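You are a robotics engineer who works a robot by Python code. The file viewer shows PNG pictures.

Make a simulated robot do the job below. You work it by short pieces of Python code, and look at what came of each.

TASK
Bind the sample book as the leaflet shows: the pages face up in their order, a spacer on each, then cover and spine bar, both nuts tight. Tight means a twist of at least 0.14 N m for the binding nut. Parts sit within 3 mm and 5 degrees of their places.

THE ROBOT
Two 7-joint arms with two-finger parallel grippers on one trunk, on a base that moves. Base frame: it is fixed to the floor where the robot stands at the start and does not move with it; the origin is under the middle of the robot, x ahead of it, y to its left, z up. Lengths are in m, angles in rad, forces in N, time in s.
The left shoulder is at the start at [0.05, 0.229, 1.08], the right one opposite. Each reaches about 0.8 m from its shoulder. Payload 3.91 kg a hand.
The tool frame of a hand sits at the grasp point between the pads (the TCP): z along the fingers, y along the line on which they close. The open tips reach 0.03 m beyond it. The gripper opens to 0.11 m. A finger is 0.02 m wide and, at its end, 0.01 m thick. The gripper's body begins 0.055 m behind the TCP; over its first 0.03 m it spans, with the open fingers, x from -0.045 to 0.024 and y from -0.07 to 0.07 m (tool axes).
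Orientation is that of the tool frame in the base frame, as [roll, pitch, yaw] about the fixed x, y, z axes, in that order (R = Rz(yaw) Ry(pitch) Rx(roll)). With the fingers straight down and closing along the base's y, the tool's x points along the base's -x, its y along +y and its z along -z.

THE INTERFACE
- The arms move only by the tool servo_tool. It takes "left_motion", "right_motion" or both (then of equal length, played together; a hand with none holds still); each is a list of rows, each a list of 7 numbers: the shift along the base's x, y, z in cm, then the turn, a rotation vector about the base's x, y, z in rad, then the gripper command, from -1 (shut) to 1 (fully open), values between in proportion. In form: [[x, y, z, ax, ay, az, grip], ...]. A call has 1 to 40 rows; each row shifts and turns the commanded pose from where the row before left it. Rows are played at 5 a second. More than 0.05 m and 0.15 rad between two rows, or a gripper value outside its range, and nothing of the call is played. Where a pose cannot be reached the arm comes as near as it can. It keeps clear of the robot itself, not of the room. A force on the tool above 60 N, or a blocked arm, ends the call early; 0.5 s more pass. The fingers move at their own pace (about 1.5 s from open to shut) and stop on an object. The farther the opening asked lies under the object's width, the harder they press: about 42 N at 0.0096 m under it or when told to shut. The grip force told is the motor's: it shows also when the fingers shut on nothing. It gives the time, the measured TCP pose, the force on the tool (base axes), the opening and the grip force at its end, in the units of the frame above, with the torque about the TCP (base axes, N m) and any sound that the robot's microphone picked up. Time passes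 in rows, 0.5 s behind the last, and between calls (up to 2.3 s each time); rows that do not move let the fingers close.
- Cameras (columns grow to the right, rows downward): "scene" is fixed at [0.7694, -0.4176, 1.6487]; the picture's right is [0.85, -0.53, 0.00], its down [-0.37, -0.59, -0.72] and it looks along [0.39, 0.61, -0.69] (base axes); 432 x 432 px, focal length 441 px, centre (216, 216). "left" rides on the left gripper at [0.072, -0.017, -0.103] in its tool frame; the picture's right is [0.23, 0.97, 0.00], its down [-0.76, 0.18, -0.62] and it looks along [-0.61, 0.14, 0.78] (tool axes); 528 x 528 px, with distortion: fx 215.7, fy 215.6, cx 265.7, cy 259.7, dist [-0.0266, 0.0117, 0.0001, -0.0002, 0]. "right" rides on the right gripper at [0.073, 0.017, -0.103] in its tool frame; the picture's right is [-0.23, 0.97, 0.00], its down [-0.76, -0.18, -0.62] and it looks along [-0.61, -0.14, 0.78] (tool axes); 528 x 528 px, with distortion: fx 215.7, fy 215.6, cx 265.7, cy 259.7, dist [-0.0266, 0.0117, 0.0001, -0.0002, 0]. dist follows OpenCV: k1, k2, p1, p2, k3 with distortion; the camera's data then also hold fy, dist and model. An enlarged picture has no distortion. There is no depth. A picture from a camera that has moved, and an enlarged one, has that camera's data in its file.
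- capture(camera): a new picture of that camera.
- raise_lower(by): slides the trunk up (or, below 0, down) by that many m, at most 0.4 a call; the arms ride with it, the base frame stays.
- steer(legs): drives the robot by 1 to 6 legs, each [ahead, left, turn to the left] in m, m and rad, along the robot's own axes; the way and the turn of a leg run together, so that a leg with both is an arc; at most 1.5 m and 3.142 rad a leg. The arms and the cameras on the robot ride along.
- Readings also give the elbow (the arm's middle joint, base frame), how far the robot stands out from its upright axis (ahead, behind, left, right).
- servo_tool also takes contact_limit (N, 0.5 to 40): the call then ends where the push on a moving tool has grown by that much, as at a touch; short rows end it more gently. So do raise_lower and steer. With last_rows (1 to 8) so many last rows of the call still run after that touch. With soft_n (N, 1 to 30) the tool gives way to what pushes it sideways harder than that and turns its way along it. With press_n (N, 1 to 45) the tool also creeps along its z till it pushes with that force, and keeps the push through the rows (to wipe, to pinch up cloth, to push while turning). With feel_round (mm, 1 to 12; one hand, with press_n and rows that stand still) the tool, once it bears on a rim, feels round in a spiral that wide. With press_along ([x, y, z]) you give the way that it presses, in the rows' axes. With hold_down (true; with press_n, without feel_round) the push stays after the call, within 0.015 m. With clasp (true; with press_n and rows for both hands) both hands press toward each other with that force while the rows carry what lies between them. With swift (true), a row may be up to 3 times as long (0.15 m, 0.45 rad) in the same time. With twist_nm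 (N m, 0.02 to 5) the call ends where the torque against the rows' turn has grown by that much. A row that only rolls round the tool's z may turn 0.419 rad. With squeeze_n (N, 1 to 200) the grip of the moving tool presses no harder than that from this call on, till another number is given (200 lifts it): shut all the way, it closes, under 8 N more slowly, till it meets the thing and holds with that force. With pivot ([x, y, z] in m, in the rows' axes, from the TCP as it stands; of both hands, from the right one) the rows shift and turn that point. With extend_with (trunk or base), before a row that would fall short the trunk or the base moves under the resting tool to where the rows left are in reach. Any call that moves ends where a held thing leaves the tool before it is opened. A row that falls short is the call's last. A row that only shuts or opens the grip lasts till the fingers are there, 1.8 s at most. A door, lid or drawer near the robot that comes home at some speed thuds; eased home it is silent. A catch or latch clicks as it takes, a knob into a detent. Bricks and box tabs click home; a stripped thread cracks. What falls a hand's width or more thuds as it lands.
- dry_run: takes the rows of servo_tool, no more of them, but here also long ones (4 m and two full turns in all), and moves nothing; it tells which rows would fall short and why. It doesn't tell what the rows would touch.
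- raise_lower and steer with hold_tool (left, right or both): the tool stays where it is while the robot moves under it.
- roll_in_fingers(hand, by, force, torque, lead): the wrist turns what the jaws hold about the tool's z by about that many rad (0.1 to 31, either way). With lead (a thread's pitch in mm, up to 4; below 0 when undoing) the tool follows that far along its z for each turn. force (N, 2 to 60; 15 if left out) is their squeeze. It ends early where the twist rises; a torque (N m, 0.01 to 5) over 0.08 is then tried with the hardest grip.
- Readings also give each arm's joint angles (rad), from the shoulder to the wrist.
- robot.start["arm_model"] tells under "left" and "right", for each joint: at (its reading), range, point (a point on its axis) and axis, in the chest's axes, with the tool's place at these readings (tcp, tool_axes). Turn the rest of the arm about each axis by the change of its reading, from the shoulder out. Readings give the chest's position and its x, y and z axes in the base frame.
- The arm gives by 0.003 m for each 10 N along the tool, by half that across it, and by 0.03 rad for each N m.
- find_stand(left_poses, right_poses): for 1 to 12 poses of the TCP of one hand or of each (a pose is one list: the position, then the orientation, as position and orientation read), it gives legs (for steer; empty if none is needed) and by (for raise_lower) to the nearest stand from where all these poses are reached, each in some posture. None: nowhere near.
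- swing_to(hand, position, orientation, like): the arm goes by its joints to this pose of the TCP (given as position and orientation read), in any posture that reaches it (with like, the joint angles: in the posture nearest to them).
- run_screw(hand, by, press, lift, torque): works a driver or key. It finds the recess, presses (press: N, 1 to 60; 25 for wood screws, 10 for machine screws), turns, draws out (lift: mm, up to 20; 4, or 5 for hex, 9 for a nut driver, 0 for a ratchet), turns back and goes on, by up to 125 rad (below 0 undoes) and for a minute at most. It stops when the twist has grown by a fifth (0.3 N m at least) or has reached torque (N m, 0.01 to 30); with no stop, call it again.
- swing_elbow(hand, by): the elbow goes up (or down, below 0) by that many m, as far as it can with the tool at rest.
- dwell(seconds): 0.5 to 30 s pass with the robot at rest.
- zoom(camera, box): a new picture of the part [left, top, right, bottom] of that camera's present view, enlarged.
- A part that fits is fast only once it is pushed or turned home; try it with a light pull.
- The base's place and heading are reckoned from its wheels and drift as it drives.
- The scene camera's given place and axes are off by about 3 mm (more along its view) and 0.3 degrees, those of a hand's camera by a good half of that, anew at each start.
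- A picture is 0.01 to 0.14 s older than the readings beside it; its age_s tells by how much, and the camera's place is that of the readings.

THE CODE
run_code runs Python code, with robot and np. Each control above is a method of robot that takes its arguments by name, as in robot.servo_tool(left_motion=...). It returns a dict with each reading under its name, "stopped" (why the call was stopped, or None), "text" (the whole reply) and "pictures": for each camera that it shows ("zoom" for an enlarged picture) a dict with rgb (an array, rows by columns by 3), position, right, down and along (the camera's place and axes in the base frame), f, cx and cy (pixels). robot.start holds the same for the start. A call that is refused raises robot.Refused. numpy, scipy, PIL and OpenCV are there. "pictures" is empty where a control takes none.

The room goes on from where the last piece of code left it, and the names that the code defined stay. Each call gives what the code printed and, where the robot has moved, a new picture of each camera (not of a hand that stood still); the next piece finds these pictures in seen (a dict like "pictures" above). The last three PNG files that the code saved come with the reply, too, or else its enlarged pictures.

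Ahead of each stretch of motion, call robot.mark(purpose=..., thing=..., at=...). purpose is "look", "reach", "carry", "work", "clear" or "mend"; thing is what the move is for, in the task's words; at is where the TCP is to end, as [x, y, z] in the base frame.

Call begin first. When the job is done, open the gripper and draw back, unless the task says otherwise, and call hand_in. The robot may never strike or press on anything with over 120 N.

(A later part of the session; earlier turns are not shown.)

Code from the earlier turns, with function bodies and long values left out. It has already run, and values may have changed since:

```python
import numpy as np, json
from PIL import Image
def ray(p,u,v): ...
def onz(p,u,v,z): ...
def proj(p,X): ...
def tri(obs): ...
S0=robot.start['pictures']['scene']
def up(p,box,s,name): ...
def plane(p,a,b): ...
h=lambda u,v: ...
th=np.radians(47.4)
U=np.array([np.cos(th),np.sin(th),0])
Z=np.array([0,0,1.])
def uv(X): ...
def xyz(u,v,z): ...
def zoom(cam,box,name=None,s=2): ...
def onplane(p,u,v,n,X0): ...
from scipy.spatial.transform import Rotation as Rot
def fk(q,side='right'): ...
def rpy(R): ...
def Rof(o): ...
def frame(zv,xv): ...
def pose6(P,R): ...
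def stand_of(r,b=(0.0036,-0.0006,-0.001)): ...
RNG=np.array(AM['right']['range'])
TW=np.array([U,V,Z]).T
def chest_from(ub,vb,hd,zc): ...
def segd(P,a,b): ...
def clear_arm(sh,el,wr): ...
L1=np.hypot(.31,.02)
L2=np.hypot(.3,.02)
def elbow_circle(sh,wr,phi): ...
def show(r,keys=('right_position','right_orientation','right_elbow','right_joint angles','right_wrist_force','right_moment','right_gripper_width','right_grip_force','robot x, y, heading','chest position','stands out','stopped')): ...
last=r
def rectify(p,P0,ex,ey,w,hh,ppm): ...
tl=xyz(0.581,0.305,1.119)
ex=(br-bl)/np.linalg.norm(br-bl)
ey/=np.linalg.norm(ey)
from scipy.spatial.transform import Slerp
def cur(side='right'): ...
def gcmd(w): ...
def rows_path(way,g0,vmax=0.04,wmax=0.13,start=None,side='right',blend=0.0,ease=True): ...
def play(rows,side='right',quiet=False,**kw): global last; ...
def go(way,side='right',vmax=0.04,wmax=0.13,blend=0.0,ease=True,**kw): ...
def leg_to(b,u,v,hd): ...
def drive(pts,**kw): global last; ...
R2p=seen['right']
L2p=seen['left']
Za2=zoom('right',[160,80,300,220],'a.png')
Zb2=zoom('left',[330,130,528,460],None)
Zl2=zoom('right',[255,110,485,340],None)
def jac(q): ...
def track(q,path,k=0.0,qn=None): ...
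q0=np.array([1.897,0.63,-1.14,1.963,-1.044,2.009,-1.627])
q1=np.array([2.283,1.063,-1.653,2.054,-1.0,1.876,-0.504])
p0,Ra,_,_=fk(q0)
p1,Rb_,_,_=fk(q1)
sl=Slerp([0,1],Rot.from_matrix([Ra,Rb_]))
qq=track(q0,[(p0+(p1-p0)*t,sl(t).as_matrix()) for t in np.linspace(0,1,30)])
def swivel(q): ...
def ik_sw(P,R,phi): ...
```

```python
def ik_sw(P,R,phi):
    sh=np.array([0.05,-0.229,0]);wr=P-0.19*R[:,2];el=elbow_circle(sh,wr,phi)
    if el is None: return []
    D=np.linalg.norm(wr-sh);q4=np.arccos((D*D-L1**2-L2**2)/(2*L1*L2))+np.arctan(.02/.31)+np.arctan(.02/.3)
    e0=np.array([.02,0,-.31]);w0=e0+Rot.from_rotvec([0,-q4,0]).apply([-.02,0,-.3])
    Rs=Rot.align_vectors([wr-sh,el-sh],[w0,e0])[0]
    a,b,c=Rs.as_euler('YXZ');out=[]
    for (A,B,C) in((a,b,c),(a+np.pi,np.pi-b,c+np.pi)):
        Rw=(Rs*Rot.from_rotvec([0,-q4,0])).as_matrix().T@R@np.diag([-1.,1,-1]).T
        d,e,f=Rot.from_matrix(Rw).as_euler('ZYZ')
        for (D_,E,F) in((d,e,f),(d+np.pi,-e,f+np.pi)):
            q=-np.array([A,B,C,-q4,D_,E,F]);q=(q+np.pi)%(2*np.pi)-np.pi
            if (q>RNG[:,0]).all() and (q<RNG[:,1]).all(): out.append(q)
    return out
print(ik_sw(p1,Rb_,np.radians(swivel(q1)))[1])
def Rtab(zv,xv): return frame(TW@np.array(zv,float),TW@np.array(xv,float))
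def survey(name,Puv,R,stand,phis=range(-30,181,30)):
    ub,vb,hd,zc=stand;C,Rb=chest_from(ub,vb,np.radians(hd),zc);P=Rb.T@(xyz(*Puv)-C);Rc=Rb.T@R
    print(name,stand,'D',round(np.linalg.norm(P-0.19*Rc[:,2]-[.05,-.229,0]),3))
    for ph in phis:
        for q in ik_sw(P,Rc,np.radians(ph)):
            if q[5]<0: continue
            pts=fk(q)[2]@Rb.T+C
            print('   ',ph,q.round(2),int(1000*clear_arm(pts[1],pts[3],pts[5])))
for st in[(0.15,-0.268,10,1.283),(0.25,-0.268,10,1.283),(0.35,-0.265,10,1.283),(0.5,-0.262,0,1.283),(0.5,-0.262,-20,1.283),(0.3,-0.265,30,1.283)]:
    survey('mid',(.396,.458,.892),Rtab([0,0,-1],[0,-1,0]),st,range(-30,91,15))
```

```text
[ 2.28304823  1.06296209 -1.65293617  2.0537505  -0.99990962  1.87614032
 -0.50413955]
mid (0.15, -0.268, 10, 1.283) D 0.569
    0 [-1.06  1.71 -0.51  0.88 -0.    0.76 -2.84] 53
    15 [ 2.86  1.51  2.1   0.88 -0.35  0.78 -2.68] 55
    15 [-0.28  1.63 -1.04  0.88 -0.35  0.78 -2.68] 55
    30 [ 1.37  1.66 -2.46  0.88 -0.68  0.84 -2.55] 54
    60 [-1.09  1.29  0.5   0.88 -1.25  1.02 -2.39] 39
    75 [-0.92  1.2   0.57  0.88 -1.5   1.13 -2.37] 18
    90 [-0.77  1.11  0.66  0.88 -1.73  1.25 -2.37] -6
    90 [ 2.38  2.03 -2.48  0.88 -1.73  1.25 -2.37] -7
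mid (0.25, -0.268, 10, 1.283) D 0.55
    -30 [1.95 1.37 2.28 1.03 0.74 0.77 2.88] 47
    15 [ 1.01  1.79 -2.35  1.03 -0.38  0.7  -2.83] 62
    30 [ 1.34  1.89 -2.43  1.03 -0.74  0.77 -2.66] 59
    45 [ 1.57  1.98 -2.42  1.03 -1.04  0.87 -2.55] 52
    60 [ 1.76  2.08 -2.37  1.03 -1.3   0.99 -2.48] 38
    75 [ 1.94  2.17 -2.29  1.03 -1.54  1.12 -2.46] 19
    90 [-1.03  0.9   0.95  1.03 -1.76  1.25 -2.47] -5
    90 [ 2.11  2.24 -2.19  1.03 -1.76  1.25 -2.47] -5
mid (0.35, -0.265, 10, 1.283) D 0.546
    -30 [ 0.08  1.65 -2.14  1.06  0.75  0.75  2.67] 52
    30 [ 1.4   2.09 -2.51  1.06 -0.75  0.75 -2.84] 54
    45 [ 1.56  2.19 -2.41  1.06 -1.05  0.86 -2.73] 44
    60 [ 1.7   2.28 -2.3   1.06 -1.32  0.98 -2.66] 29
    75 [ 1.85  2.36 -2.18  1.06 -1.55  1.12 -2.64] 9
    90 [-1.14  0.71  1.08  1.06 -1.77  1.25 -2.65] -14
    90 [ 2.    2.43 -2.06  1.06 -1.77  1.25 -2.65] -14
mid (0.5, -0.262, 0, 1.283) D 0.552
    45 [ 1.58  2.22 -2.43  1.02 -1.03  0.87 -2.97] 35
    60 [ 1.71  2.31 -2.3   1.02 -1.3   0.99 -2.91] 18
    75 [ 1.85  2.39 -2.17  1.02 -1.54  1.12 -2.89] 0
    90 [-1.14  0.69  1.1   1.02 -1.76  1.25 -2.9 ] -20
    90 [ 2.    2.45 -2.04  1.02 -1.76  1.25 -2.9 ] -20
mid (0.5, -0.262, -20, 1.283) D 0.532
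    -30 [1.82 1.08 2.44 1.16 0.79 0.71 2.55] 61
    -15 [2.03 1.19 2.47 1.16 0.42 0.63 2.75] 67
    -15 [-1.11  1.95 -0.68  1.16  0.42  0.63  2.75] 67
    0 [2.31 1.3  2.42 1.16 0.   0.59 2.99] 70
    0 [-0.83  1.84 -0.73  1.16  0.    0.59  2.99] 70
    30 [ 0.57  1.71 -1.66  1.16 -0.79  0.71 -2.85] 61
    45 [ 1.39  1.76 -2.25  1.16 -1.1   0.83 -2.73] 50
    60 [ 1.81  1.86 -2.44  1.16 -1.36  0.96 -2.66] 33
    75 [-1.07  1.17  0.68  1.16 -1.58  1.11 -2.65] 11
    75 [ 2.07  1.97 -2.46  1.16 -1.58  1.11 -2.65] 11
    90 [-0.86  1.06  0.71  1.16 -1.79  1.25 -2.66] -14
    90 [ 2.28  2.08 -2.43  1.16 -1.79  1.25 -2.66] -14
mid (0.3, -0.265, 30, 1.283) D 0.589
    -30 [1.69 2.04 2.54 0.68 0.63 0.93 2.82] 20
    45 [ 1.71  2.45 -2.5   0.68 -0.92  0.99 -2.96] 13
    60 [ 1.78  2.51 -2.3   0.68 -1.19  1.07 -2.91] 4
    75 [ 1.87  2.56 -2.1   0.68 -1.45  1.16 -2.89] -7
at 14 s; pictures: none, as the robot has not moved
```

```python
al=np.radians(8)
Rpick=Rtab([np.cos(al),0,-np.sin(al)],[0,0,1])
def Rplace(theta,al=al):
    # page flat (x->+v, face up), then tilted about v so that the hole end is low
    z0=np.array([np.cos(al),-np.sin(al),0]);x0=np.array([np.sin(al),np.cos(al),0])
    f=lambda a:np.array([a[0]*np.cos(theta),a[1],-a[0]*np.sin(theta)])
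    return Rtab(f(z0),f(x0))
for st in[(0.62,-0.268,0,1.283),(0.7,-0.268,0,1.283),(0.7,-0.268,0,1.2)]:
    survey('purple',(.895,.434,.93),Rpick,st,range(15,166,30))
survey('green',(.895,.521,.93),Rpick,(0.7,-0.268,0,1.12),range(15,166,30))
for st in[(0.0,-0.279,0,1.283),(0.08,-0.279,0,1.283),(0.05,-0.279,0,1.22)]:
    survey('place',(.245,.472,.935),Rplace(np.radians(18)),st,range(15,166,30))
survey('top',(.396,.458,.892),Rtab([0,0,-1],[0,1,0]),(0.25,-0.275,0,1.283),range(15,106,15))
survey('s1',(.746,.523,.895),Rtab([0,0,-1],[0,1,0]),(0.7,-0.268,0,1.283),range(15,106,15))
```

```text
purple (0.62, -0.268, 0, 1.283) D 0.576
    15 [-0.12  1.36 -1.23  0.81  1.32  1.31 -2.57] 49
    45 [-0.6   1.2  -0.28  0.81  0.8   1.12 -2.46] 12
    75 [-0.62  1.    0.22  0.81  0.22  1.02 -2.25] -7
    105 [-0.49  0.82  0.6   0.81 -0.39  1.04 -2.01] -9
    105 [ 2.65  2.33 -2.54  0.81 -0.39  1.04 -2.01] -9
    135 [-0.3   0.67  0.95  0.81 -0.95  1.17 -1.83] 6
    135 [ 2.85  2.47 -2.19  0.81 -0.95  1.17 -1.83] 6
    165 [-0.07  0.58  1.3   0.81 -1.45  1.36 -1.75] 37
purple (0.7, -0.268, 0, 1.283) D 0.576
    15 [-0.72  1.28 -0.61  0.81  1.18  1.4  -2.56] 71
    15 [ 2.42  1.86  2.53  0.81  1.18  1.4  -2.56] 71
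    45 [-0.88  1.09  0.02  0.81  0.66  1.23 -2.43] 39
    75 [-0.79  0.89  0.44  0.81  0.1   1.16 -2.22] 20
    105 [-0.63  0.73  0.8   0.81 -0.46  1.19 -2.  ] 22
    105 [ 2.52  2.41 -2.34  0.81 -0.46  1.19 -2.  ] 22
    135 [-0.41  0.61  1.15  0.81 -0.99  1.33 -1.84] 40
    135 [ 2.73  2.53 -1.99  0.81 -0.99  1.33 -1.84] 40
    165 [-0.18  0.57  1.5   0.81 -1.49  1.53 -1.77] 70
purple (0.7, -0.268, 0, 1.2) D 0.534
    45 [ 1.68  2.05 -2.55  1.15  0.7   1.12 -2.42] 13
    75 [-1.15  0.87  0.77  1.15  0.11  1.01 -2.12] -14
    75 [ 1.99  2.27 -2.37  1.15  0.11  1.01 -2.12] -14
    105 [-0.85  0.69  1.    1.15 -0.5   1.06 -1.79] -15
    105 [ 2.29  2.45 -2.14  1.15 -0.5   1.06 -1.79] -15
    135 [-0.54  0.57  1.26  1.15 -1.03  1.26 -1.56] 10
    165 [-0.22  0.53  1.54  1.15 -1.48  1.53 -1.47] 53
green (0.7, -0.268, 0, 1.12) D 0.585
    15 [ 1.23  1.75 -2.55  0.72  1.17  1.46 -2.2 ] 55
    45 [ 1.65  1.9  -2.47  0.72  0.65  1.31 -2.08] 16
    75 [ 1.98  2.03 -2.28  0.72  0.11  1.24 -1.9 ] -7
    105 [-0.86  1.01  1.08  0.72 -0.44  1.27 -1.71] -12
    105 [ 2.29  2.13 -2.06  0.72 -0.44  1.27 -1.71] -12
    135 [-0.55  0.95  1.32  0.72 -0.96  1.39 -1.56] 7
    135 [ 2.59  2.2  -1.82  0.72 -0.96  1.39 -1.56] 7
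    165 [-0.25  0.92  1.57  0.72 -1.46  1.56 -1.5 ] 46
    165 [ 2.89  2.22 -1.57  0.72 -1.46  1.56 -1.5 ] 46
place (0.0, -0.279, 0, 1.283) D 0.621
place (0.08, -0.279, 0, 1.283) D 0.624
place (0.05, -0.279, 0, 1.22) D 0.594
    15 [-0.92  1.4  -0.4   0.6   0.95  1.46 -0.64] 39
    45 [-0.99  1.25  0.17  0.6   0.43  1.36 -0.52] 62
    75 [-0.85  1.11  0.54  0.6  -0.11  1.33 -0.36] 76
    105 [-0.65  0.99  0.87  0.6  -0.64  1.39 -0.21] 78
    105 [ 2.49  2.15 -2.27  0.6  -0.64  1.39 -0.21] 77
    135 [-0.43  0.91  1.19  0.6  -1.15  1.51 -0.11] 60
    135 [ 2.71  2.23 -1.95  0.6  -1.15  1.51 -0.11] 60
    165 [-0.19  0.88  1.51  0.6  -1.65  1.66 -0.09] 29
    165 [ 2.95  2.26 -1.63  0.6  -1.65  1.66 -0.09] 29
top (0.25, -0.275, 0, 1.283) D 0.551
    15 [ 2.65  1.44  2.31  1.03 -0.38  0.7   0.39] 65
    15 [-0.49  1.7  -0.83  1.03 -0.38  0.7   0.39] 65
    30 [ 0.67  1.66 -1.76  1.03 -0.73  0.77  0.55] 63
    45 [ 1.58  1.73 -2.43  1.03 -1.04  0.87  0.67] 56
    60 [ 1.94  1.83 -2.56  1.03 -1.3   0.99  0.73] 44
    75 [-0.97  1.2   0.6   1.03 -1.54  1.12  0.75] 23
    75 [ 2.17  1.94 -2.54  1.03 -1.54  1.12  0.75] 23
    90 [-0.79  1.1   0.66  1.03 -1.76  1.25  0.74] -6
    90 [ 2.35  2.04 -2.48  1.03 -1.76  1.25  0.74] -6
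    105 [-0.63  1.    0.75  1.03 -1.98  1.37  0.7 ] -28
    105 [ 2.52  2.14 -2.39  1.03 -1.98  1.37  0.7 ] -28
s1 (0.7, -0.268, 0, 1.283) D 0.596
    15 [-0.91  1.47 -0.41  0.58 -0.31  0.95  0.09] 128
    30 [-1.03  1.4  -0.04  0.58 -0.6   0.98  0.17] 112
    45 [-1.01  1.32  0.19  0.58 -0.89  1.03  0.24] 96
    60 [-0.93  1.25  0.37  0.58 -1.16  1.1   0.28] 81
    75 [-0.84  1.19  0.53  0.58 -1.42  1.17  0.3 ] 69
    90 [-0.74  1.13  0.69  0.58 -1.67  1.25  0.31] 61
    90 [ 2.41  2.02 -2.45  0.58 -1.67  1.25  0.31] 61
    105 [-0.62  1.07  0.84  0.58 -1.92  1.32  0.29] 58
    105 [ 2.52  2.07 -2.3   0.58 -1.92  1.32  0.29] 58
at 14 s; pictures: none, as the robot has not moved
```

```python
al=np.radians(5);Rpick=Rtab([np.cos(al),0,-np.sin(al)],[0,0,1])
ph=range(-30,46,15)
for zc in (1.17,1.22):
    survey('purple',(.895,.434,.933),Rpick,(0.66,-0.268,0,zc),ph)
    survey('green',(.895,.521,.933),Rpick,(0.66,-0.268,0,zc),ph)
    survey('place',(.245,.475,.935),Rplace(np.radians(18),al),(0.0,-0.279,0,zc),ph)
    survey('top',(.396,.458,.892),Rtab([0,0,-1],[0,1,0]),(0.33,-0.273,0,zc),ph)
    survey('topL',(.396,.424,.905),Rtab([0,0,-1],[0,1,0]),(0.33,-0.273,0,zc),ph)
    survey('s1',(.746,.523,.895),Rtab([0,0,-1],[0,1,0]),(0.66,-0.268,0,zc),ph)
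```

```text
purple (0.66, -0.268, 0, 1.17) D 0.522
    -30 [ 1.91  1.28  2.34  1.23  1.95  1.8  -2.58] 127
    -15 [ 2.39  1.37  2.09  1.23  1.73  1.65 -2.62] 106
    -15 [-0.75  1.77 -1.05  1.23  1.73  1.65 -2.62] 106
    0 [ 0.05  1.74 -1.63  1.23  1.52  1.5  -2.63] 78
    15 [ 0.81  1.79 -2.15  1.23  1.3   1.35 -2.61] 48
    30 [ 1.25  1.88 -2.36  1.23  1.07  1.21 -2.55] 17
    45 [ 1.53  1.99 -2.41  1.23  0.82  1.08 -2.45] -7
green (0.66, -0.268, 0, 1.17) D 0.602
    -15 [ 0.35  1.42 -2.18  0.48  1.75  1.59 -2.19] 72
    0 [-0.06  1.43 -1.52  0.48  1.5   1.53 -2.19] 58
    15 [-0.44  1.41 -0.88  0.48  1.24  1.46 -2.18] 45
    15 [ 2.7   1.73  2.27  0.48  1.24  1.46 -2.18] 45
    30 [-0.65  1.36 -0.42  0.48  0.98  1.41 -2.15] 32
    45 [-0.71  1.3  -0.1   0.48  0.72  1.36 -2.11] 20
place (0.0, -0.279, 0, 1.17) D 0.57
    -30 [ 1.82  1.33  2.4   0.87  1.77  1.62 -0.72] 0
    -15 [ 2.21  1.4   2.26  0.87  1.54  1.51 -0.73] 27
    -15 [-0.93  1.74 -0.88  0.87  1.54  1.51 -0.73] 27
    0 [ 2.9   1.45  1.81  0.87  1.3   1.4  -0.72] 52
    0 [-0.24  1.69 -1.33  0.87  1.3   1.4  -0.72] 52
    15 [ 0.68  1.7  -2.    0.87  1.05  1.3  -0.67] 75
    30 [ 1.25  1.76 -2.33  0.87  0.79  1.21 -0.6 ] 95
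    45 [ 1.58  1.84 -2.41  0.87  0.52  1.14 -0.51] 113
top (0.33, -0.273, 0, 1.17) D 0.51
    -30 [ 2.42  1.06  1.8   1.3   0.72  0.85 -0.39] 35
    -30 [-0.72  2.09 -1.34  1.3   0.72  0.85 -0.39] 35
    -15 [ 2.74  1.09  1.73  1.3   0.38  0.77 -0.2 ] 45
    -15 [-0.4   2.05 -1.41  1.3   0.38  0.77 -0.2 ] 45
    0 [-0.06  2.04 -1.5   1.3   0.    0.74  0.03] 50
    15 [ 0.29  2.03 -1.6   1.3  -0.38  0.77  0.26] 50
    30 [ 0.63  2.05 -1.7   1.3  -0.72  0.85  0.45] 46
    45 [ 0.96  2.07 -1.78  1.3  -1.    0.97  0.59] 34
topL (0.33, -0.273, 0, 1.17) D 0.474
    -30 [ 2.47  0.95  1.76  1.5   0.77  0.79 -0.47] 33
    -30 [-0.67  2.19 -1.38  1.5   0.77  0.79 -0.47] 33
    -15 [ 2.77  0.98  1.7   1.5   0.41  0.69 -0.25] 41
    -15 [-0.37  2.16 -1.44  1.5   0.41  0.69 -0.25] 41
    0 [-0.05  2.15 -1.51  1.5  -0.    0.65  0.03] 46
    15 [ 0.27  2.14 -1.59  1.5  -0.41  0.69  0.32] 47
    30 [ 0.59  2.15 -1.66  1.5  -0.77  0.79  0.54] 43
    45 [ 0.9   2.17 -1.73  1.5  -1.06  0.93  0.69] 34
s1 (0.66, -0.268, 0, 1.17) D 0.57
    -30 [ 2.26  1.22  1.95  0.87  0.61  1.04 -0.19] 154
    -30 [-0.88  1.93 -1.19  0.87  0.61  1.04 -0.19] 154
    -15 [ 2.57  1.25  1.9   0.87  0.31  0.99 -0.07] 141
    -15 [-0.57  1.89 -1.24  0.87  0.31  0.99 -0.07] 141
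    0 [ 2.92  1.28  1.8   0.87 -0.    0.98  0.06] 123
    0 [-0.22  1.86 -1.34  0.87 -0.    0.98  0.06] 123
    15 [ 0.17  1.84 -1.48  0.87 -0.31  0.99  0.2 ] 99
    30 [ 0.59  1.84 -1.64  0.87 -0.61  1.04  0.32] 74
    45 [ 0.98  1.86 -1.79  0.87 -0.89  1.12  0.41] 47
purple (0.66, -0.268, 0, 1.22) D 0.545
    0 [ 0.89  1.58 -2.46  1.07  1.52  1.5  -2.63] 78
green (0.66, -0.268, 0, 1.22) D 0.622
place (0.0, -0.279, 0, 1.22) D 0.587
    0 [ 0.47  1.51 -2.04  0.69  1.3   1.41 -0.71] 50
    15 [-0.74  1.48 -0.59  0.69  1.04  1.32 -0.67] 68
    15 [ 2.4   1.66  2.55  0.69  1.04  1.32 -0.67] 68
    30 [-0.97  1.4  -0.11  0.69  0.78  1.25 -0.61] 84
    45 [-0.97  1.31  0.13  0.69  0.51  1.2  -0.54] 97
top (0.33, -0.273, 0, 1.22) D 0.521
    -30 [ 2.26  1.15  1.98  1.23  0.75  0.79 -0.39] 45
    -30 [-0.88  1.99 -1.17  1.23  0.75  0.79 -0.39] 45
    -15 [ 2.63  1.2   1.85  1.23  0.4   0.71 -0.2 ] 54
    -15 [-0.52  1.94 -1.29  1.23  0.4   0.71 -0.2 ] 54
    0 [-0.09  1.91 -1.47  1.23 -0.    0.68  0.03] 59
    15 [ 0.36  1.91 -1.68  1.23 -0.4   0.71  0.27] 60
    30 [ 0.78  1.94 -1.86  1.23 -0.75  0.79  0.46] 55
    45 [ 1.14  1.99 -1.98  1.23 -1.04  0.91  0.59] 45
topL (0.33, -0.273, 0, 1.22) D 0.485
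    -30 [ 2.35  1.05  1.9   1.44  0.82  0.72 -0.5 ] 41
    -30 [-0.8   2.09 -1.25  1.44  0.82  0.72 -0.5 ] 41
    -15 [ 2.69  1.1   1.79  1.44  0.45  0.61 -0.27] 50
    -15 [-0.45  2.04 -1.35  1.44  0.45  0.61 -0.27] 50
    0 [-0.07  2.02 -1.49  1.44  0.    0.58  0.03] 54
    15 [ 0.32  2.02 -1.65  1.44 -0.45  0.61  0.34] 55
    30 [ 0.7   2.04 -1.79  1.44 -0.82  0.72  0.57] 52
    45 [ 1.05  2.09 -1.89  1.44 -1.12  0.86  0.71] 44
s1 (0.66, -0.268, 0, 1.22) D 0.579
    -30 [ 1.95  1.3   2.26  0.78  0.62  1.   -0.17] 154
    -15 [ 2.28  1.36  2.19  0.78  0.31  0.95 -0.06] 143
    -15 [-0.86  1.78 -0.95  0.78  0.31  0.95 -0.06] 143
    0 [2.74 1.41 1.98 0.78 0.   0.94 0.06] 129
    0 [-0.4   1.73 -1.17  0.78  0.    0.94  0.06] 128
    15 [ 0.24  1.71 -1.56  0.78 -0.31  0.95  0.19] 108
    30 [ 0.89  1.73 -1.96  0.78 -0.62  1.    0.3 ] 85
    45 [ 1.37  1.78 -2.18  0.78 -0.9   1.07  0.38] 62
at 14 s; pictures: none, as the robot has not moved
```

```python
robot.mark(purpose='reach',thing='purple page',at=xyz(1.03,-0.02,1.3).tolist())
r=drive([(-0.085,-0.283,np.radians(-0.5)),(0.70,-0.272,np.radians(-0.5))])
```

```text
right_position=[1.061, 0.8538, 1.3]; right_orientation=[3.139, 0.002, 2.41]; right_elbow=[1.1374, 0.582, 1.3877]; right_joint angles=[2.285, 1.063, -1.655, 2.054, -1.0, 1.876, -0.506]; right_wrist_force=[-0.1, 0.0, -0.1]; right_moment=[-0.02, -0.03, 0.0]; right_gripper_width=0.1101; right_grip_force=0.0; robot x, y, heading=[0.654, 0.7804, 0.837]; chest position=[0.6556, 0.7772, 1.2791]; stands out=[0.575, 0.295, 0.458, 0.553]; stopped=None
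   TCP uv [ 1.0227 -0.037   1.3   ] elbow uv [0.8743 0.2032 1.3877] base uv [ 0.6931 -0.2869] 0.56
[[0.028, 0.037, 0.001], [0.785, -0.004, 0.0]] 19.0 ['stops so far: 1']
at 19 s; pictures: scene, right, left
```

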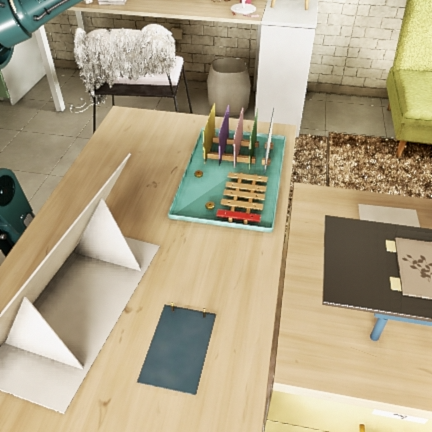

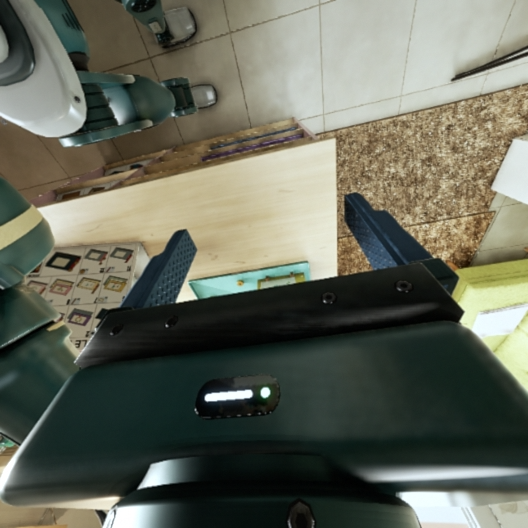

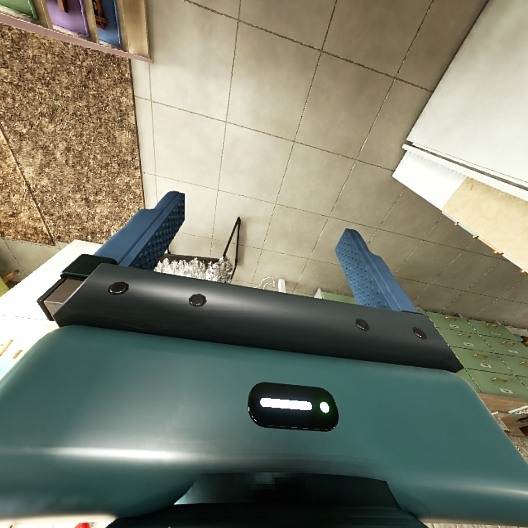

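```python
R3p=seen['right'];L3p=seen['left']
Z3=zoom('right',[180,100,360,280],'a.png');Z3b=zoom('right',[180,220,320,360],'b.png')
print('edge',uv(onz(R3p,335.5,139.5,0.85)),uv(onz(R3p,37,208,0.85)))
print('far leg',uv(onz(L3p,151,62,0)),uv(onz(R3p,298,120,0)))
print('tray',uv(onz(R3p,188.5,281,0.865)),uv(onz(R3p,308,262,0.865)))
print('scene tray',uv(onz(S0,*h(337,430),0.865)),uv(onz(S0,*h(404,258),0.865)))
print('leaflet corner',uv(onz(R3p,140,241,0.852)))
```

```text
edge [1.1763 0.0142 0.85  ] [0.3635 0.0036 0.85  ]
far leg [1.1727 0.0443 0.    ] [1.1874 0.0616 0.    ]
tray [0.6638 0.3451 0.865 ] [1.0776 0.3507 0.865 ]
scene tray [0.6753 0.3413 0.865 ] [1.0854 0.345  0.865 ]
leaflet corner [0.5829 0.1647 0.852 ]
at 19 s; pictures: a.png, b.png
```

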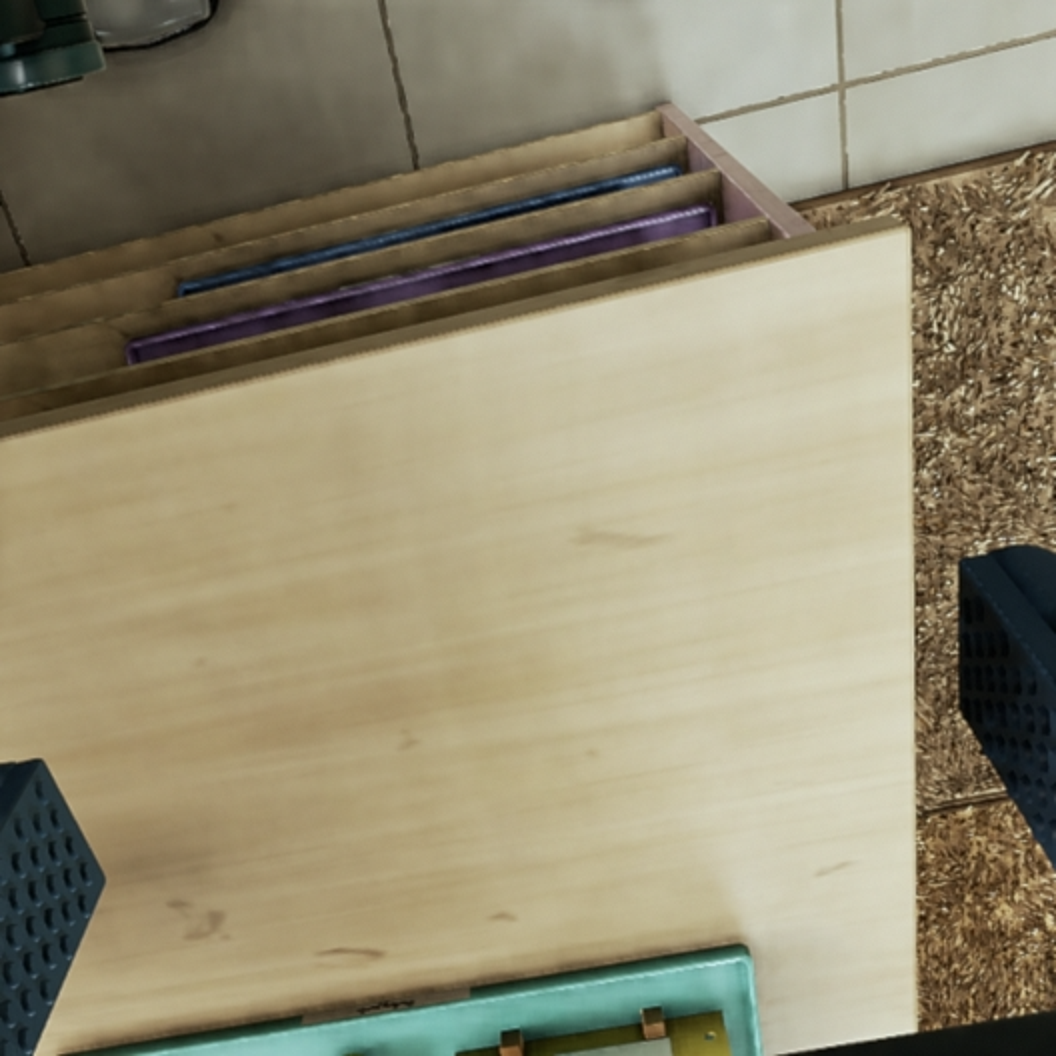

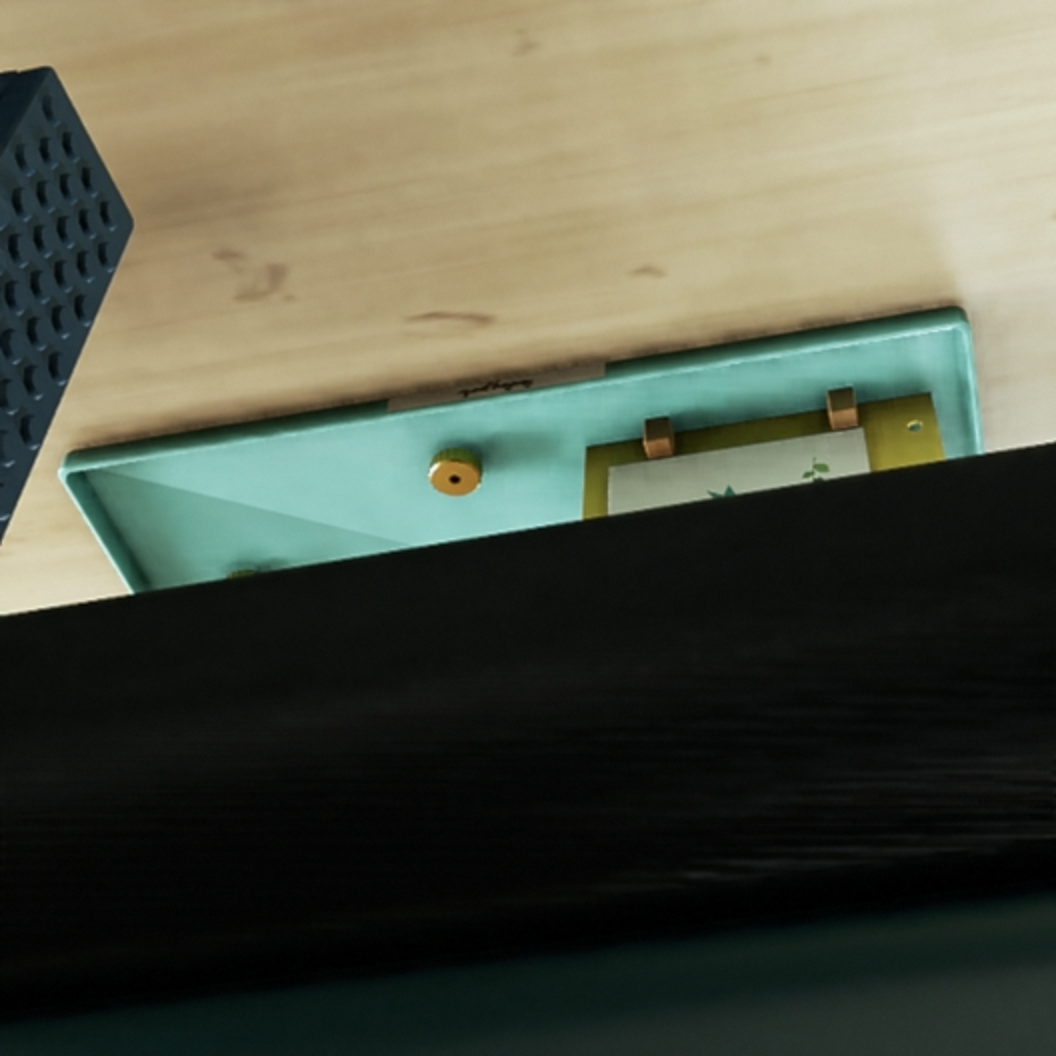

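```python
def chest():
    return np.array(last['chest position']),Rot.from_euler('z',last['robot x, y, heading'][2]).as_matrix()
def sols(P,R,ph,dz=0):
    C,Rb=chest();return [q for q in ik_sw(Rb.T@(P-C-dz*Z),Rb.T@R,np.radians(ph)) if q[5]>0]
def armw(q,dz=0):
    C,Rb=chest();p,R,pts,_=fk(np.array(q));return Rb@p+C+dz*Z,Rb@R,pts@Rb.T+C+dz*Z
def armclear():
    p,R,pts=armw(last['right_joint angles']);return dict(clear=int(1000*clear_arm(pts[1],pts[3],pts[5])),swivel=round(swivel(np.array(last['right_joint angles'])),1),D=round(np.linalg.norm(pts[1]-pts[5]),3))
Pp=xyz(0.835,0.438,1.09)
for ph in(-15,-8,0,8): print(ph,[q.round(2) for q in sols(Pp,Rpick,ph)])
qa=np.array(last['right_joint angles']);qb=min(sols(Pp,Rpick,-8),key=lambda q:abs(q[0]))
for t in np.linspace(0,1,11):
    p,R,pts=armw(qa+(qb-qa)*t);print(round(t,1),uv(p).round(3),uv(pts[3]).round(3),uv(pts[5]).round(3),int(1000*clear_arm(pts[1],pts[3],pts[5])))
```

```text
-15 [array([ 0.27,  1.8 , -2.1 ,  1.16,  1.58,  1.76, -2.52])]
-8 [array([ 0.49,  1.84, -2.21,  1.16,  1.48,  1.7 , -2.52])]
0 [array([ 0.7 ,  1.89, -2.29,  1.16,  1.36,  1.62, -2.51])]
8 [array([ 0.86,  1.94, -2.33,  1.16,  1.25,  1.54, -2.49])]
0.0 [ 1.024 -0.036  1.299] [0.875 0.205 1.388] [ 1.024 -0.036  1.489] 333
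0.1 [ 1.006 -0.034  1.258] [0.875 0.217 1.352] [1.079 0.01  1.428] 315
0.2 [ 0.993 -0.03   1.234] [0.866 0.228 1.319] [1.113 0.06  1.351] 286
0.3 [ 0.992 -0.018  1.218] [0.849 0.237 1.292] [1.122 0.113 1.266] 256
0.4 [1.003 0.007 1.2  ] [0.826 0.244 1.273] [1.102 0.168 1.181] 225
0.5 [1.016 0.049 1.172] [0.8   0.25  1.262] [1.056 0.222 1.106] 197
0.6 [1.02  0.108 1.134] [0.774 0.254 1.26 ] [0.987 0.275 1.05 ] 174
0.7 [1.004 0.183 1.094] [0.748 0.255 1.268] [0.902 0.325 1.019] 159
0.8 [0.964 0.268 1.065] [0.727 0.255 1.283] [0.81  0.369 1.018] 140
0.9 [0.904 0.356 1.06 ] [0.712 0.253 1.305] [0.721 0.407 1.048] 97
1.0 [0.835 0.438 1.09 ] [0.705 0.248 1.332] [0.646 0.438 1.106] 76
at 19 s; pictures: none, as the robot has not moved
```

```python
Pp=xyz(0.83,0.438,1.125)
qb=min(sols(Pp,Rpick,-15),key=lambda q:abs(q[0]));print(qb.round(2))
def extra(r): return [l for l in r['text'].split('\n') if not any(l.startswith(k) for k in('left_','right_','trunk','robot x','stands','chest'))]
robot.mark(purpose='reach',thing='purple page',at=(Pp-0.115*Z).tolist())
r=robot.swing_to(hand='right',position=Pp.tolist(),orientation=rpy(Rpick).tolist(),like=qb.tolist());last=r;show(r);print(extra(r),armclear())
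```

```text
[ 0.19  1.89 -2.03  1.22  1.57  1.78 -2.49]
right_position=[1.2813, 0.3906, 1.1261]; right_orientation=[-3.112, -1.482, 0.793]; right_elbow=[1.0611, 0.4386, 1.3616]; right_joint angles=[0.243, 1.895, -2.056, 1.216, 1.538, 1.759, -2.489]; right_wrist_force=[0.1, 0.8, -0.4]; right_moment=[0.03, 0.01, 0.05]; right_gripper_width=0.1101; right_grip_force=0.0; robot x, y, heading=[0.6543, 0.7806, 0.837]; chest position=[0.6556, 0.7783, 1.2828]; stands out=[0.576, 0.295, 0.458, 0.794]; stopped=None
   TCP uv [0.8308 0.4387 1.1261] elbow uv [0.7171 0.2441 1.3616] base uv [ 0.6935 -0.2868] 0.56
['time: 23.4', 'stops so far: 1'] {'clear': 91, 'swivel': np.float64(-13.0), 'D': np.float64(0.524)}
at 23 s; pictures: scene, right
```

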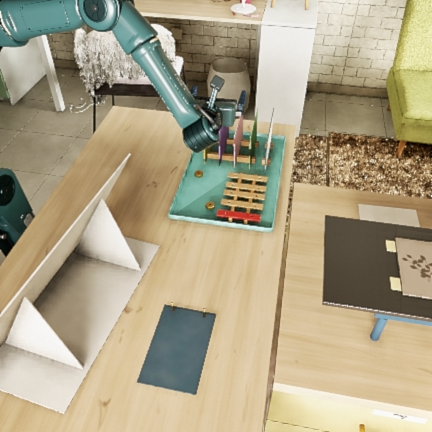

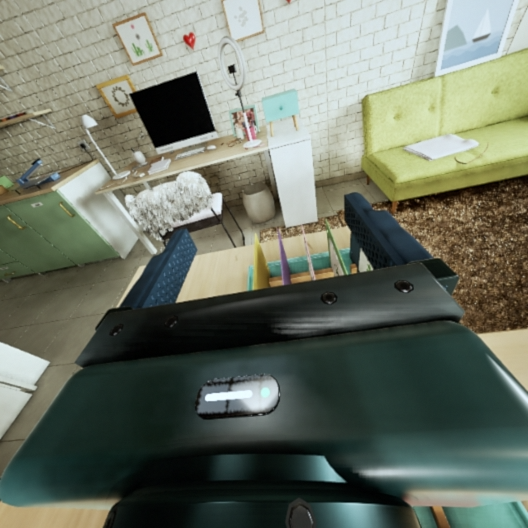

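```python
R4p=seen['right'];Z4=zoom('right',[235,200,365,330])
r=robot.raise_lower(by=-0.118);last=r;show(r);print(extra(r),armclear())
Z5=zoom('right',[200,130,400,330],'a.png');S5=zoom('scene',[150,80,300,230],'b.png')
Image.fromarray(Z4['rgb']).resize((1056,1056)).save('c.png')
```

```text
right_position=[1.2806, 0.3905, 1.0077]; right_orientation=[-3.094, -1.483, 0.778]; right_elbow=[1.0626, 0.4406, 1.2373]; right_joint angles=[0.211, 1.894, -2.04, 1.22, 1.552, 1.77, -2.485]; right_wrist_force=[0.9, -0.5, -0.5]; right_moment=[-0.03, 0.0, 0.04]; right_gripper_width=0.1101; right_grip_force=0.0; robot x, y, heading=[0.6543, 0.7807, 0.837]; chest position=[0.6558, 0.7778, 1.1629]; stands out=[0.576, 0.295, 0.458, 0.794]; stopped=None
   TCP uv [0.8303 0.4383 1.0077] elbow uv [0.7196 0.2439 1.2373] base uv [ 0.6936 -0.2869] 0.56
['time: 25.4', 'stops so far: 1'] {'clear': 59, 'swivel': np.float64(-13.9), 'D': np.float64(0.523)}
at 25 s; pictures: scene, right, left, a.png, b.png, c.png
```

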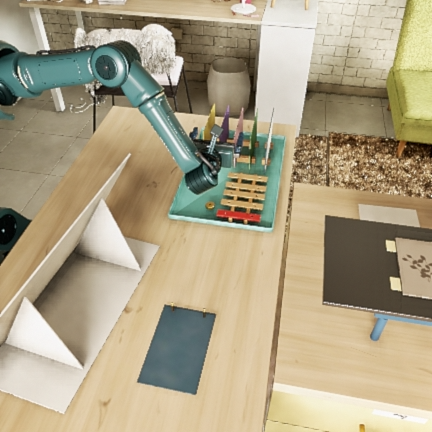

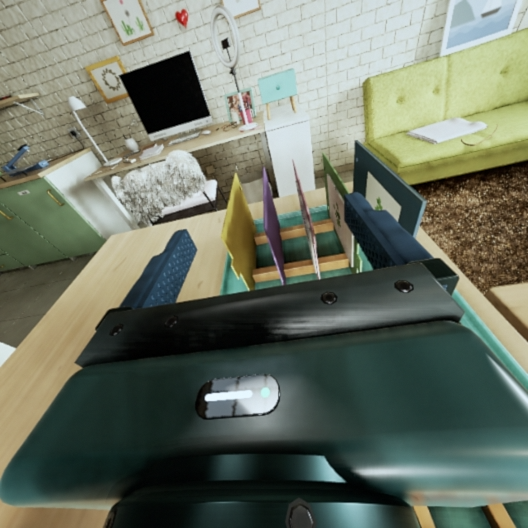

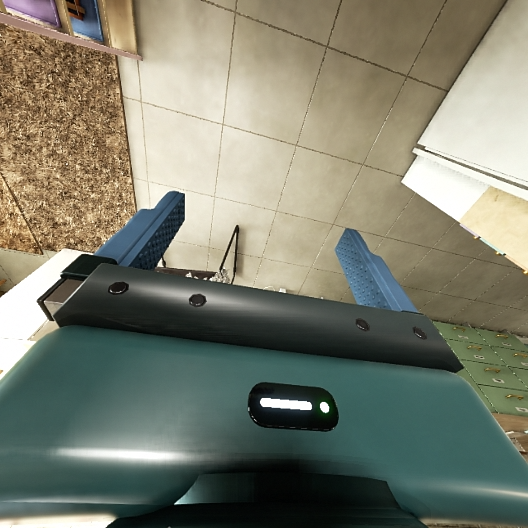

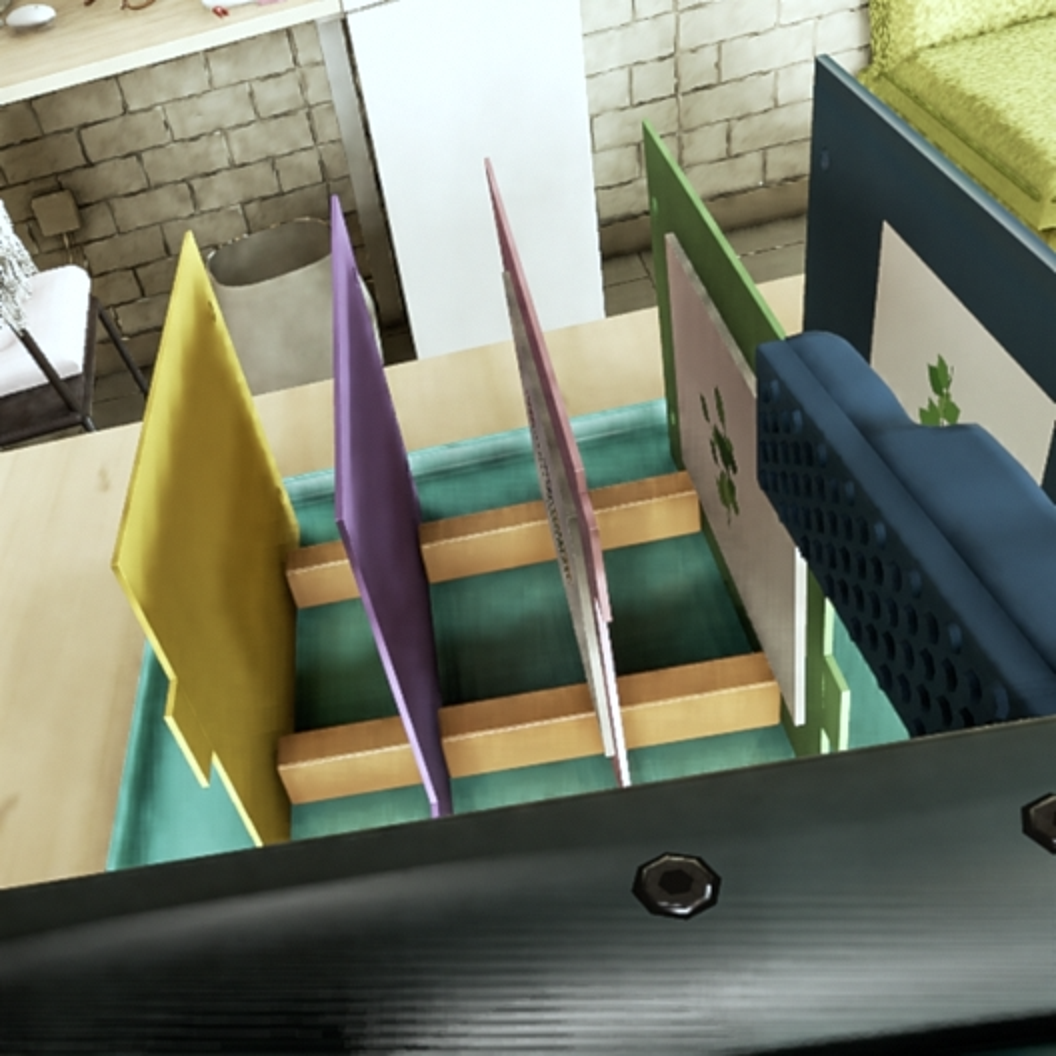

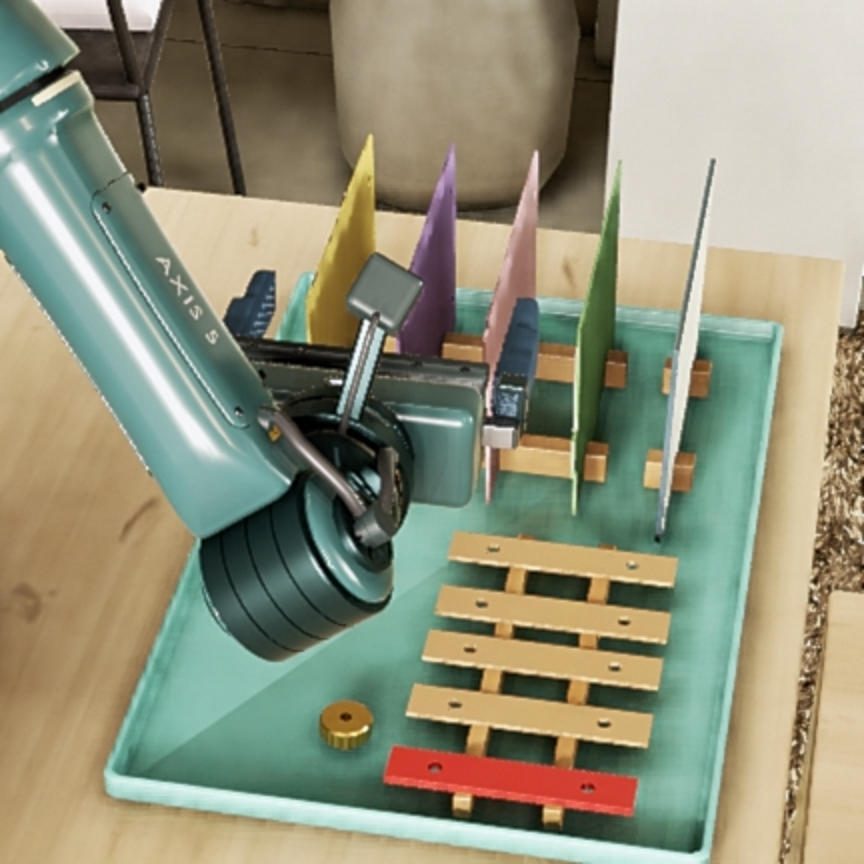

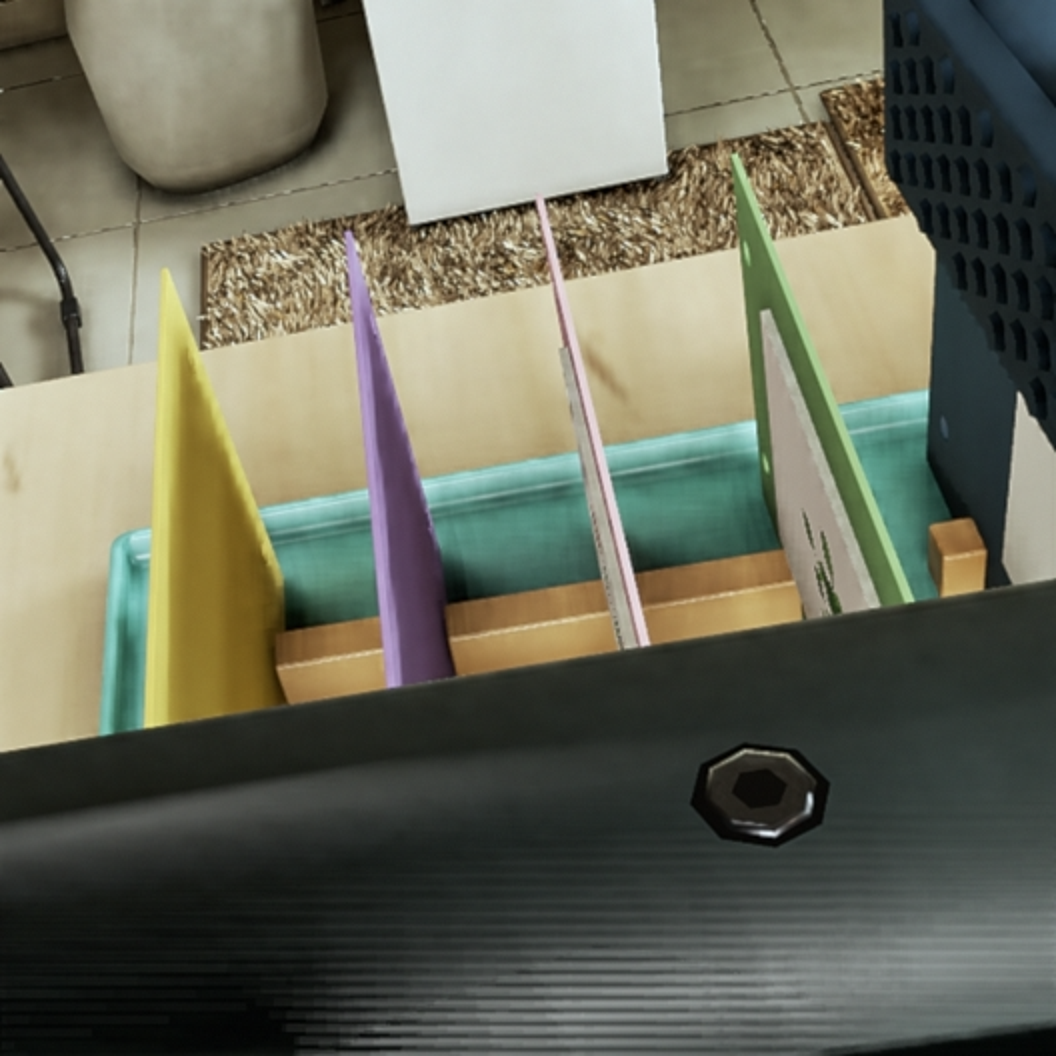

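```python
far5=dict(yel=(190,231),pur=(335,196),pink=(487,158),green=(646,121),cover=(821,55));far4=dict(yel=(165,269),pur=(349,231),pink=(540,195),green=(736,154))
for k in far4:
    X,e=tri([(Z5,*h(*far5[k])),(Z4,*h(*far4[k]))]);print(k,uv(X),e)
for zt in(0.962,0.965):
  for k,q in dict(yel=(116,568),pur=(339,521),pink=(581,473)).items(): print(zt,k,uv(onz(Z5,*h(*q),zt)),uv(onz(Z5,*h(*far5[k]),zt)))
print('green',uv(onz(Z5,*h(*far5['green']),0.963)),'cover',uv(onz(Z5,*h(*far5['cover']),0.967)))
# lean of purple: near edge lower point
N=onz(Z5,*h(339,521),0.963);print(uv(onplane(Z5,*h(432,800),U,N)))
N=onz(Z5,*h(116,568),0.963);print(uv(onplane(Z5,*h(258,843),U,N)))
# finger tips in tool frame (open)
P,R=cur();p=seen['right']
for q in[(345,195),(344.5,221),(187,229),(197,248)]:
    s=1 if q[0]>260 else -1
    print(R.T@(onplane(p,*q,R[:,1],P+s*0.055*R[:,1])-P))
```

```text
yel [1.0676 0.3868 0.9697] [array([ 0.4, -0.2]), array([-0.5,  0.1])]
pur [1.069  0.4308 0.9688] [array([ 0.8, -0.3]), array([-0.9,  0.2])]
pink [1.0669 0.4753 0.9696] [array([ 0.9, -0.3]), array([-1.1,  0.1])]
green [1.0699 0.5202 0.9677] [array([ 0.8, -0.2]), array([-0.9,  0. ])]
0.962 yel [0.9171 0.381  0.962 ] [1.0892 0.3822 0.962 ]
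0.962 pur [0.9173 0.4275 0.962 ] [1.0881 0.429  0.962 ]
0.962 pink [0.9166 0.475  0.962 ] [1.0881 0.4761 0.962 ]
0.965 yel [0.9127 0.3827 0.965 ] [1.0808 0.3839 0.965 ]
0.965 pur [0.913  0.4282 0.965 ] [1.0797 0.4296 0.965 ]
0.965 pink [0.9123 0.4745 0.965 ] [1.0797 0.4756 0.965 ]
green [1.0831 0.5224 0.963 ] cover [1.0888 0.5733 0.967 ]
[0.9159 0.4305 0.8762]
[0.9156 0.3843 0.8712]
[0.00610002 0.055      0.03509355]
[-0.01463844  0.055       0.03675465]
[ 0.00881095 -0.055       0.02879696]
[-0.00802115 -0.055       0.02877652]
at 25 s; pictures: none, as the robot has not moved
```

```python
def Rpk(yaw=0.45,lean=0.8,al=np.radians(5)):
    y=np.radians(yaw);l=np.radians(lean)
    a=np.array([np.cos(y),np.sin(y),0]);n=np.array([-np.sin(y),np.cos(y),0]);upv=np.array([0,0,1.])*np.cos(l)-n*np.sin(l)
    return Rtab(a*np.cos(al)-upv*np.sin(al),upv)
Rp=Rpk();Pg=xyz(0.866,0.4302,0.936)
robot.mark(purpose='reach',thing='purple page',at=xyz(0.901,0.4305,0.933).tolist())
r=go([(xyz(0.845,0.432,0.95),Rp,gcmd(0.022)),(Pg,Rp,gcmd(0.022))],vmax=0.016,blend=1.0);print(armclear())
Z6=zoom('right',[170,130,370,330],'a.png');S6=zoom('scene',[150,80,300,230],'b.png')
```

```text
right_position=[1.2985, 0.4223, 0.9356]; right_orientation=[2.935, -1.485, 1.027]; right_elbow=[1.0759, 0.442, 1.1895]; right_joint angles=[0.251, 1.726, -2.011, 1.157, 1.583, 1.682, -2.599]; right_wrist_force=[0.4, 0.4, -0.2]; right_moment=[0.03, 0.01, 0.01]; right_gripper_width=0.0216; right_grip_force=0.0; robot x, y, heading=[0.6543, 0.7807, 0.837]; chest position=[0.6559, 0.7778, 1.1629]; stands out=[0.576, 0.295, 0.458, 0.771]; stopped=None
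   TCP uv [0.8658 0.4299 0.9356] elbow uv [0.7296 0.2527 1.1895] base uv [ 0.6936 -0.2869] 0.56
   >> ["right joints allow a turn about the tool's z of: [5.585, -0.349]", 'stops so far: 1']
{'clear': 83, 'swivel': np.float64(-11.5), 'D': np.float64(0.533)}
at 27 s; pictures: scene, right, a.png, b.png
```

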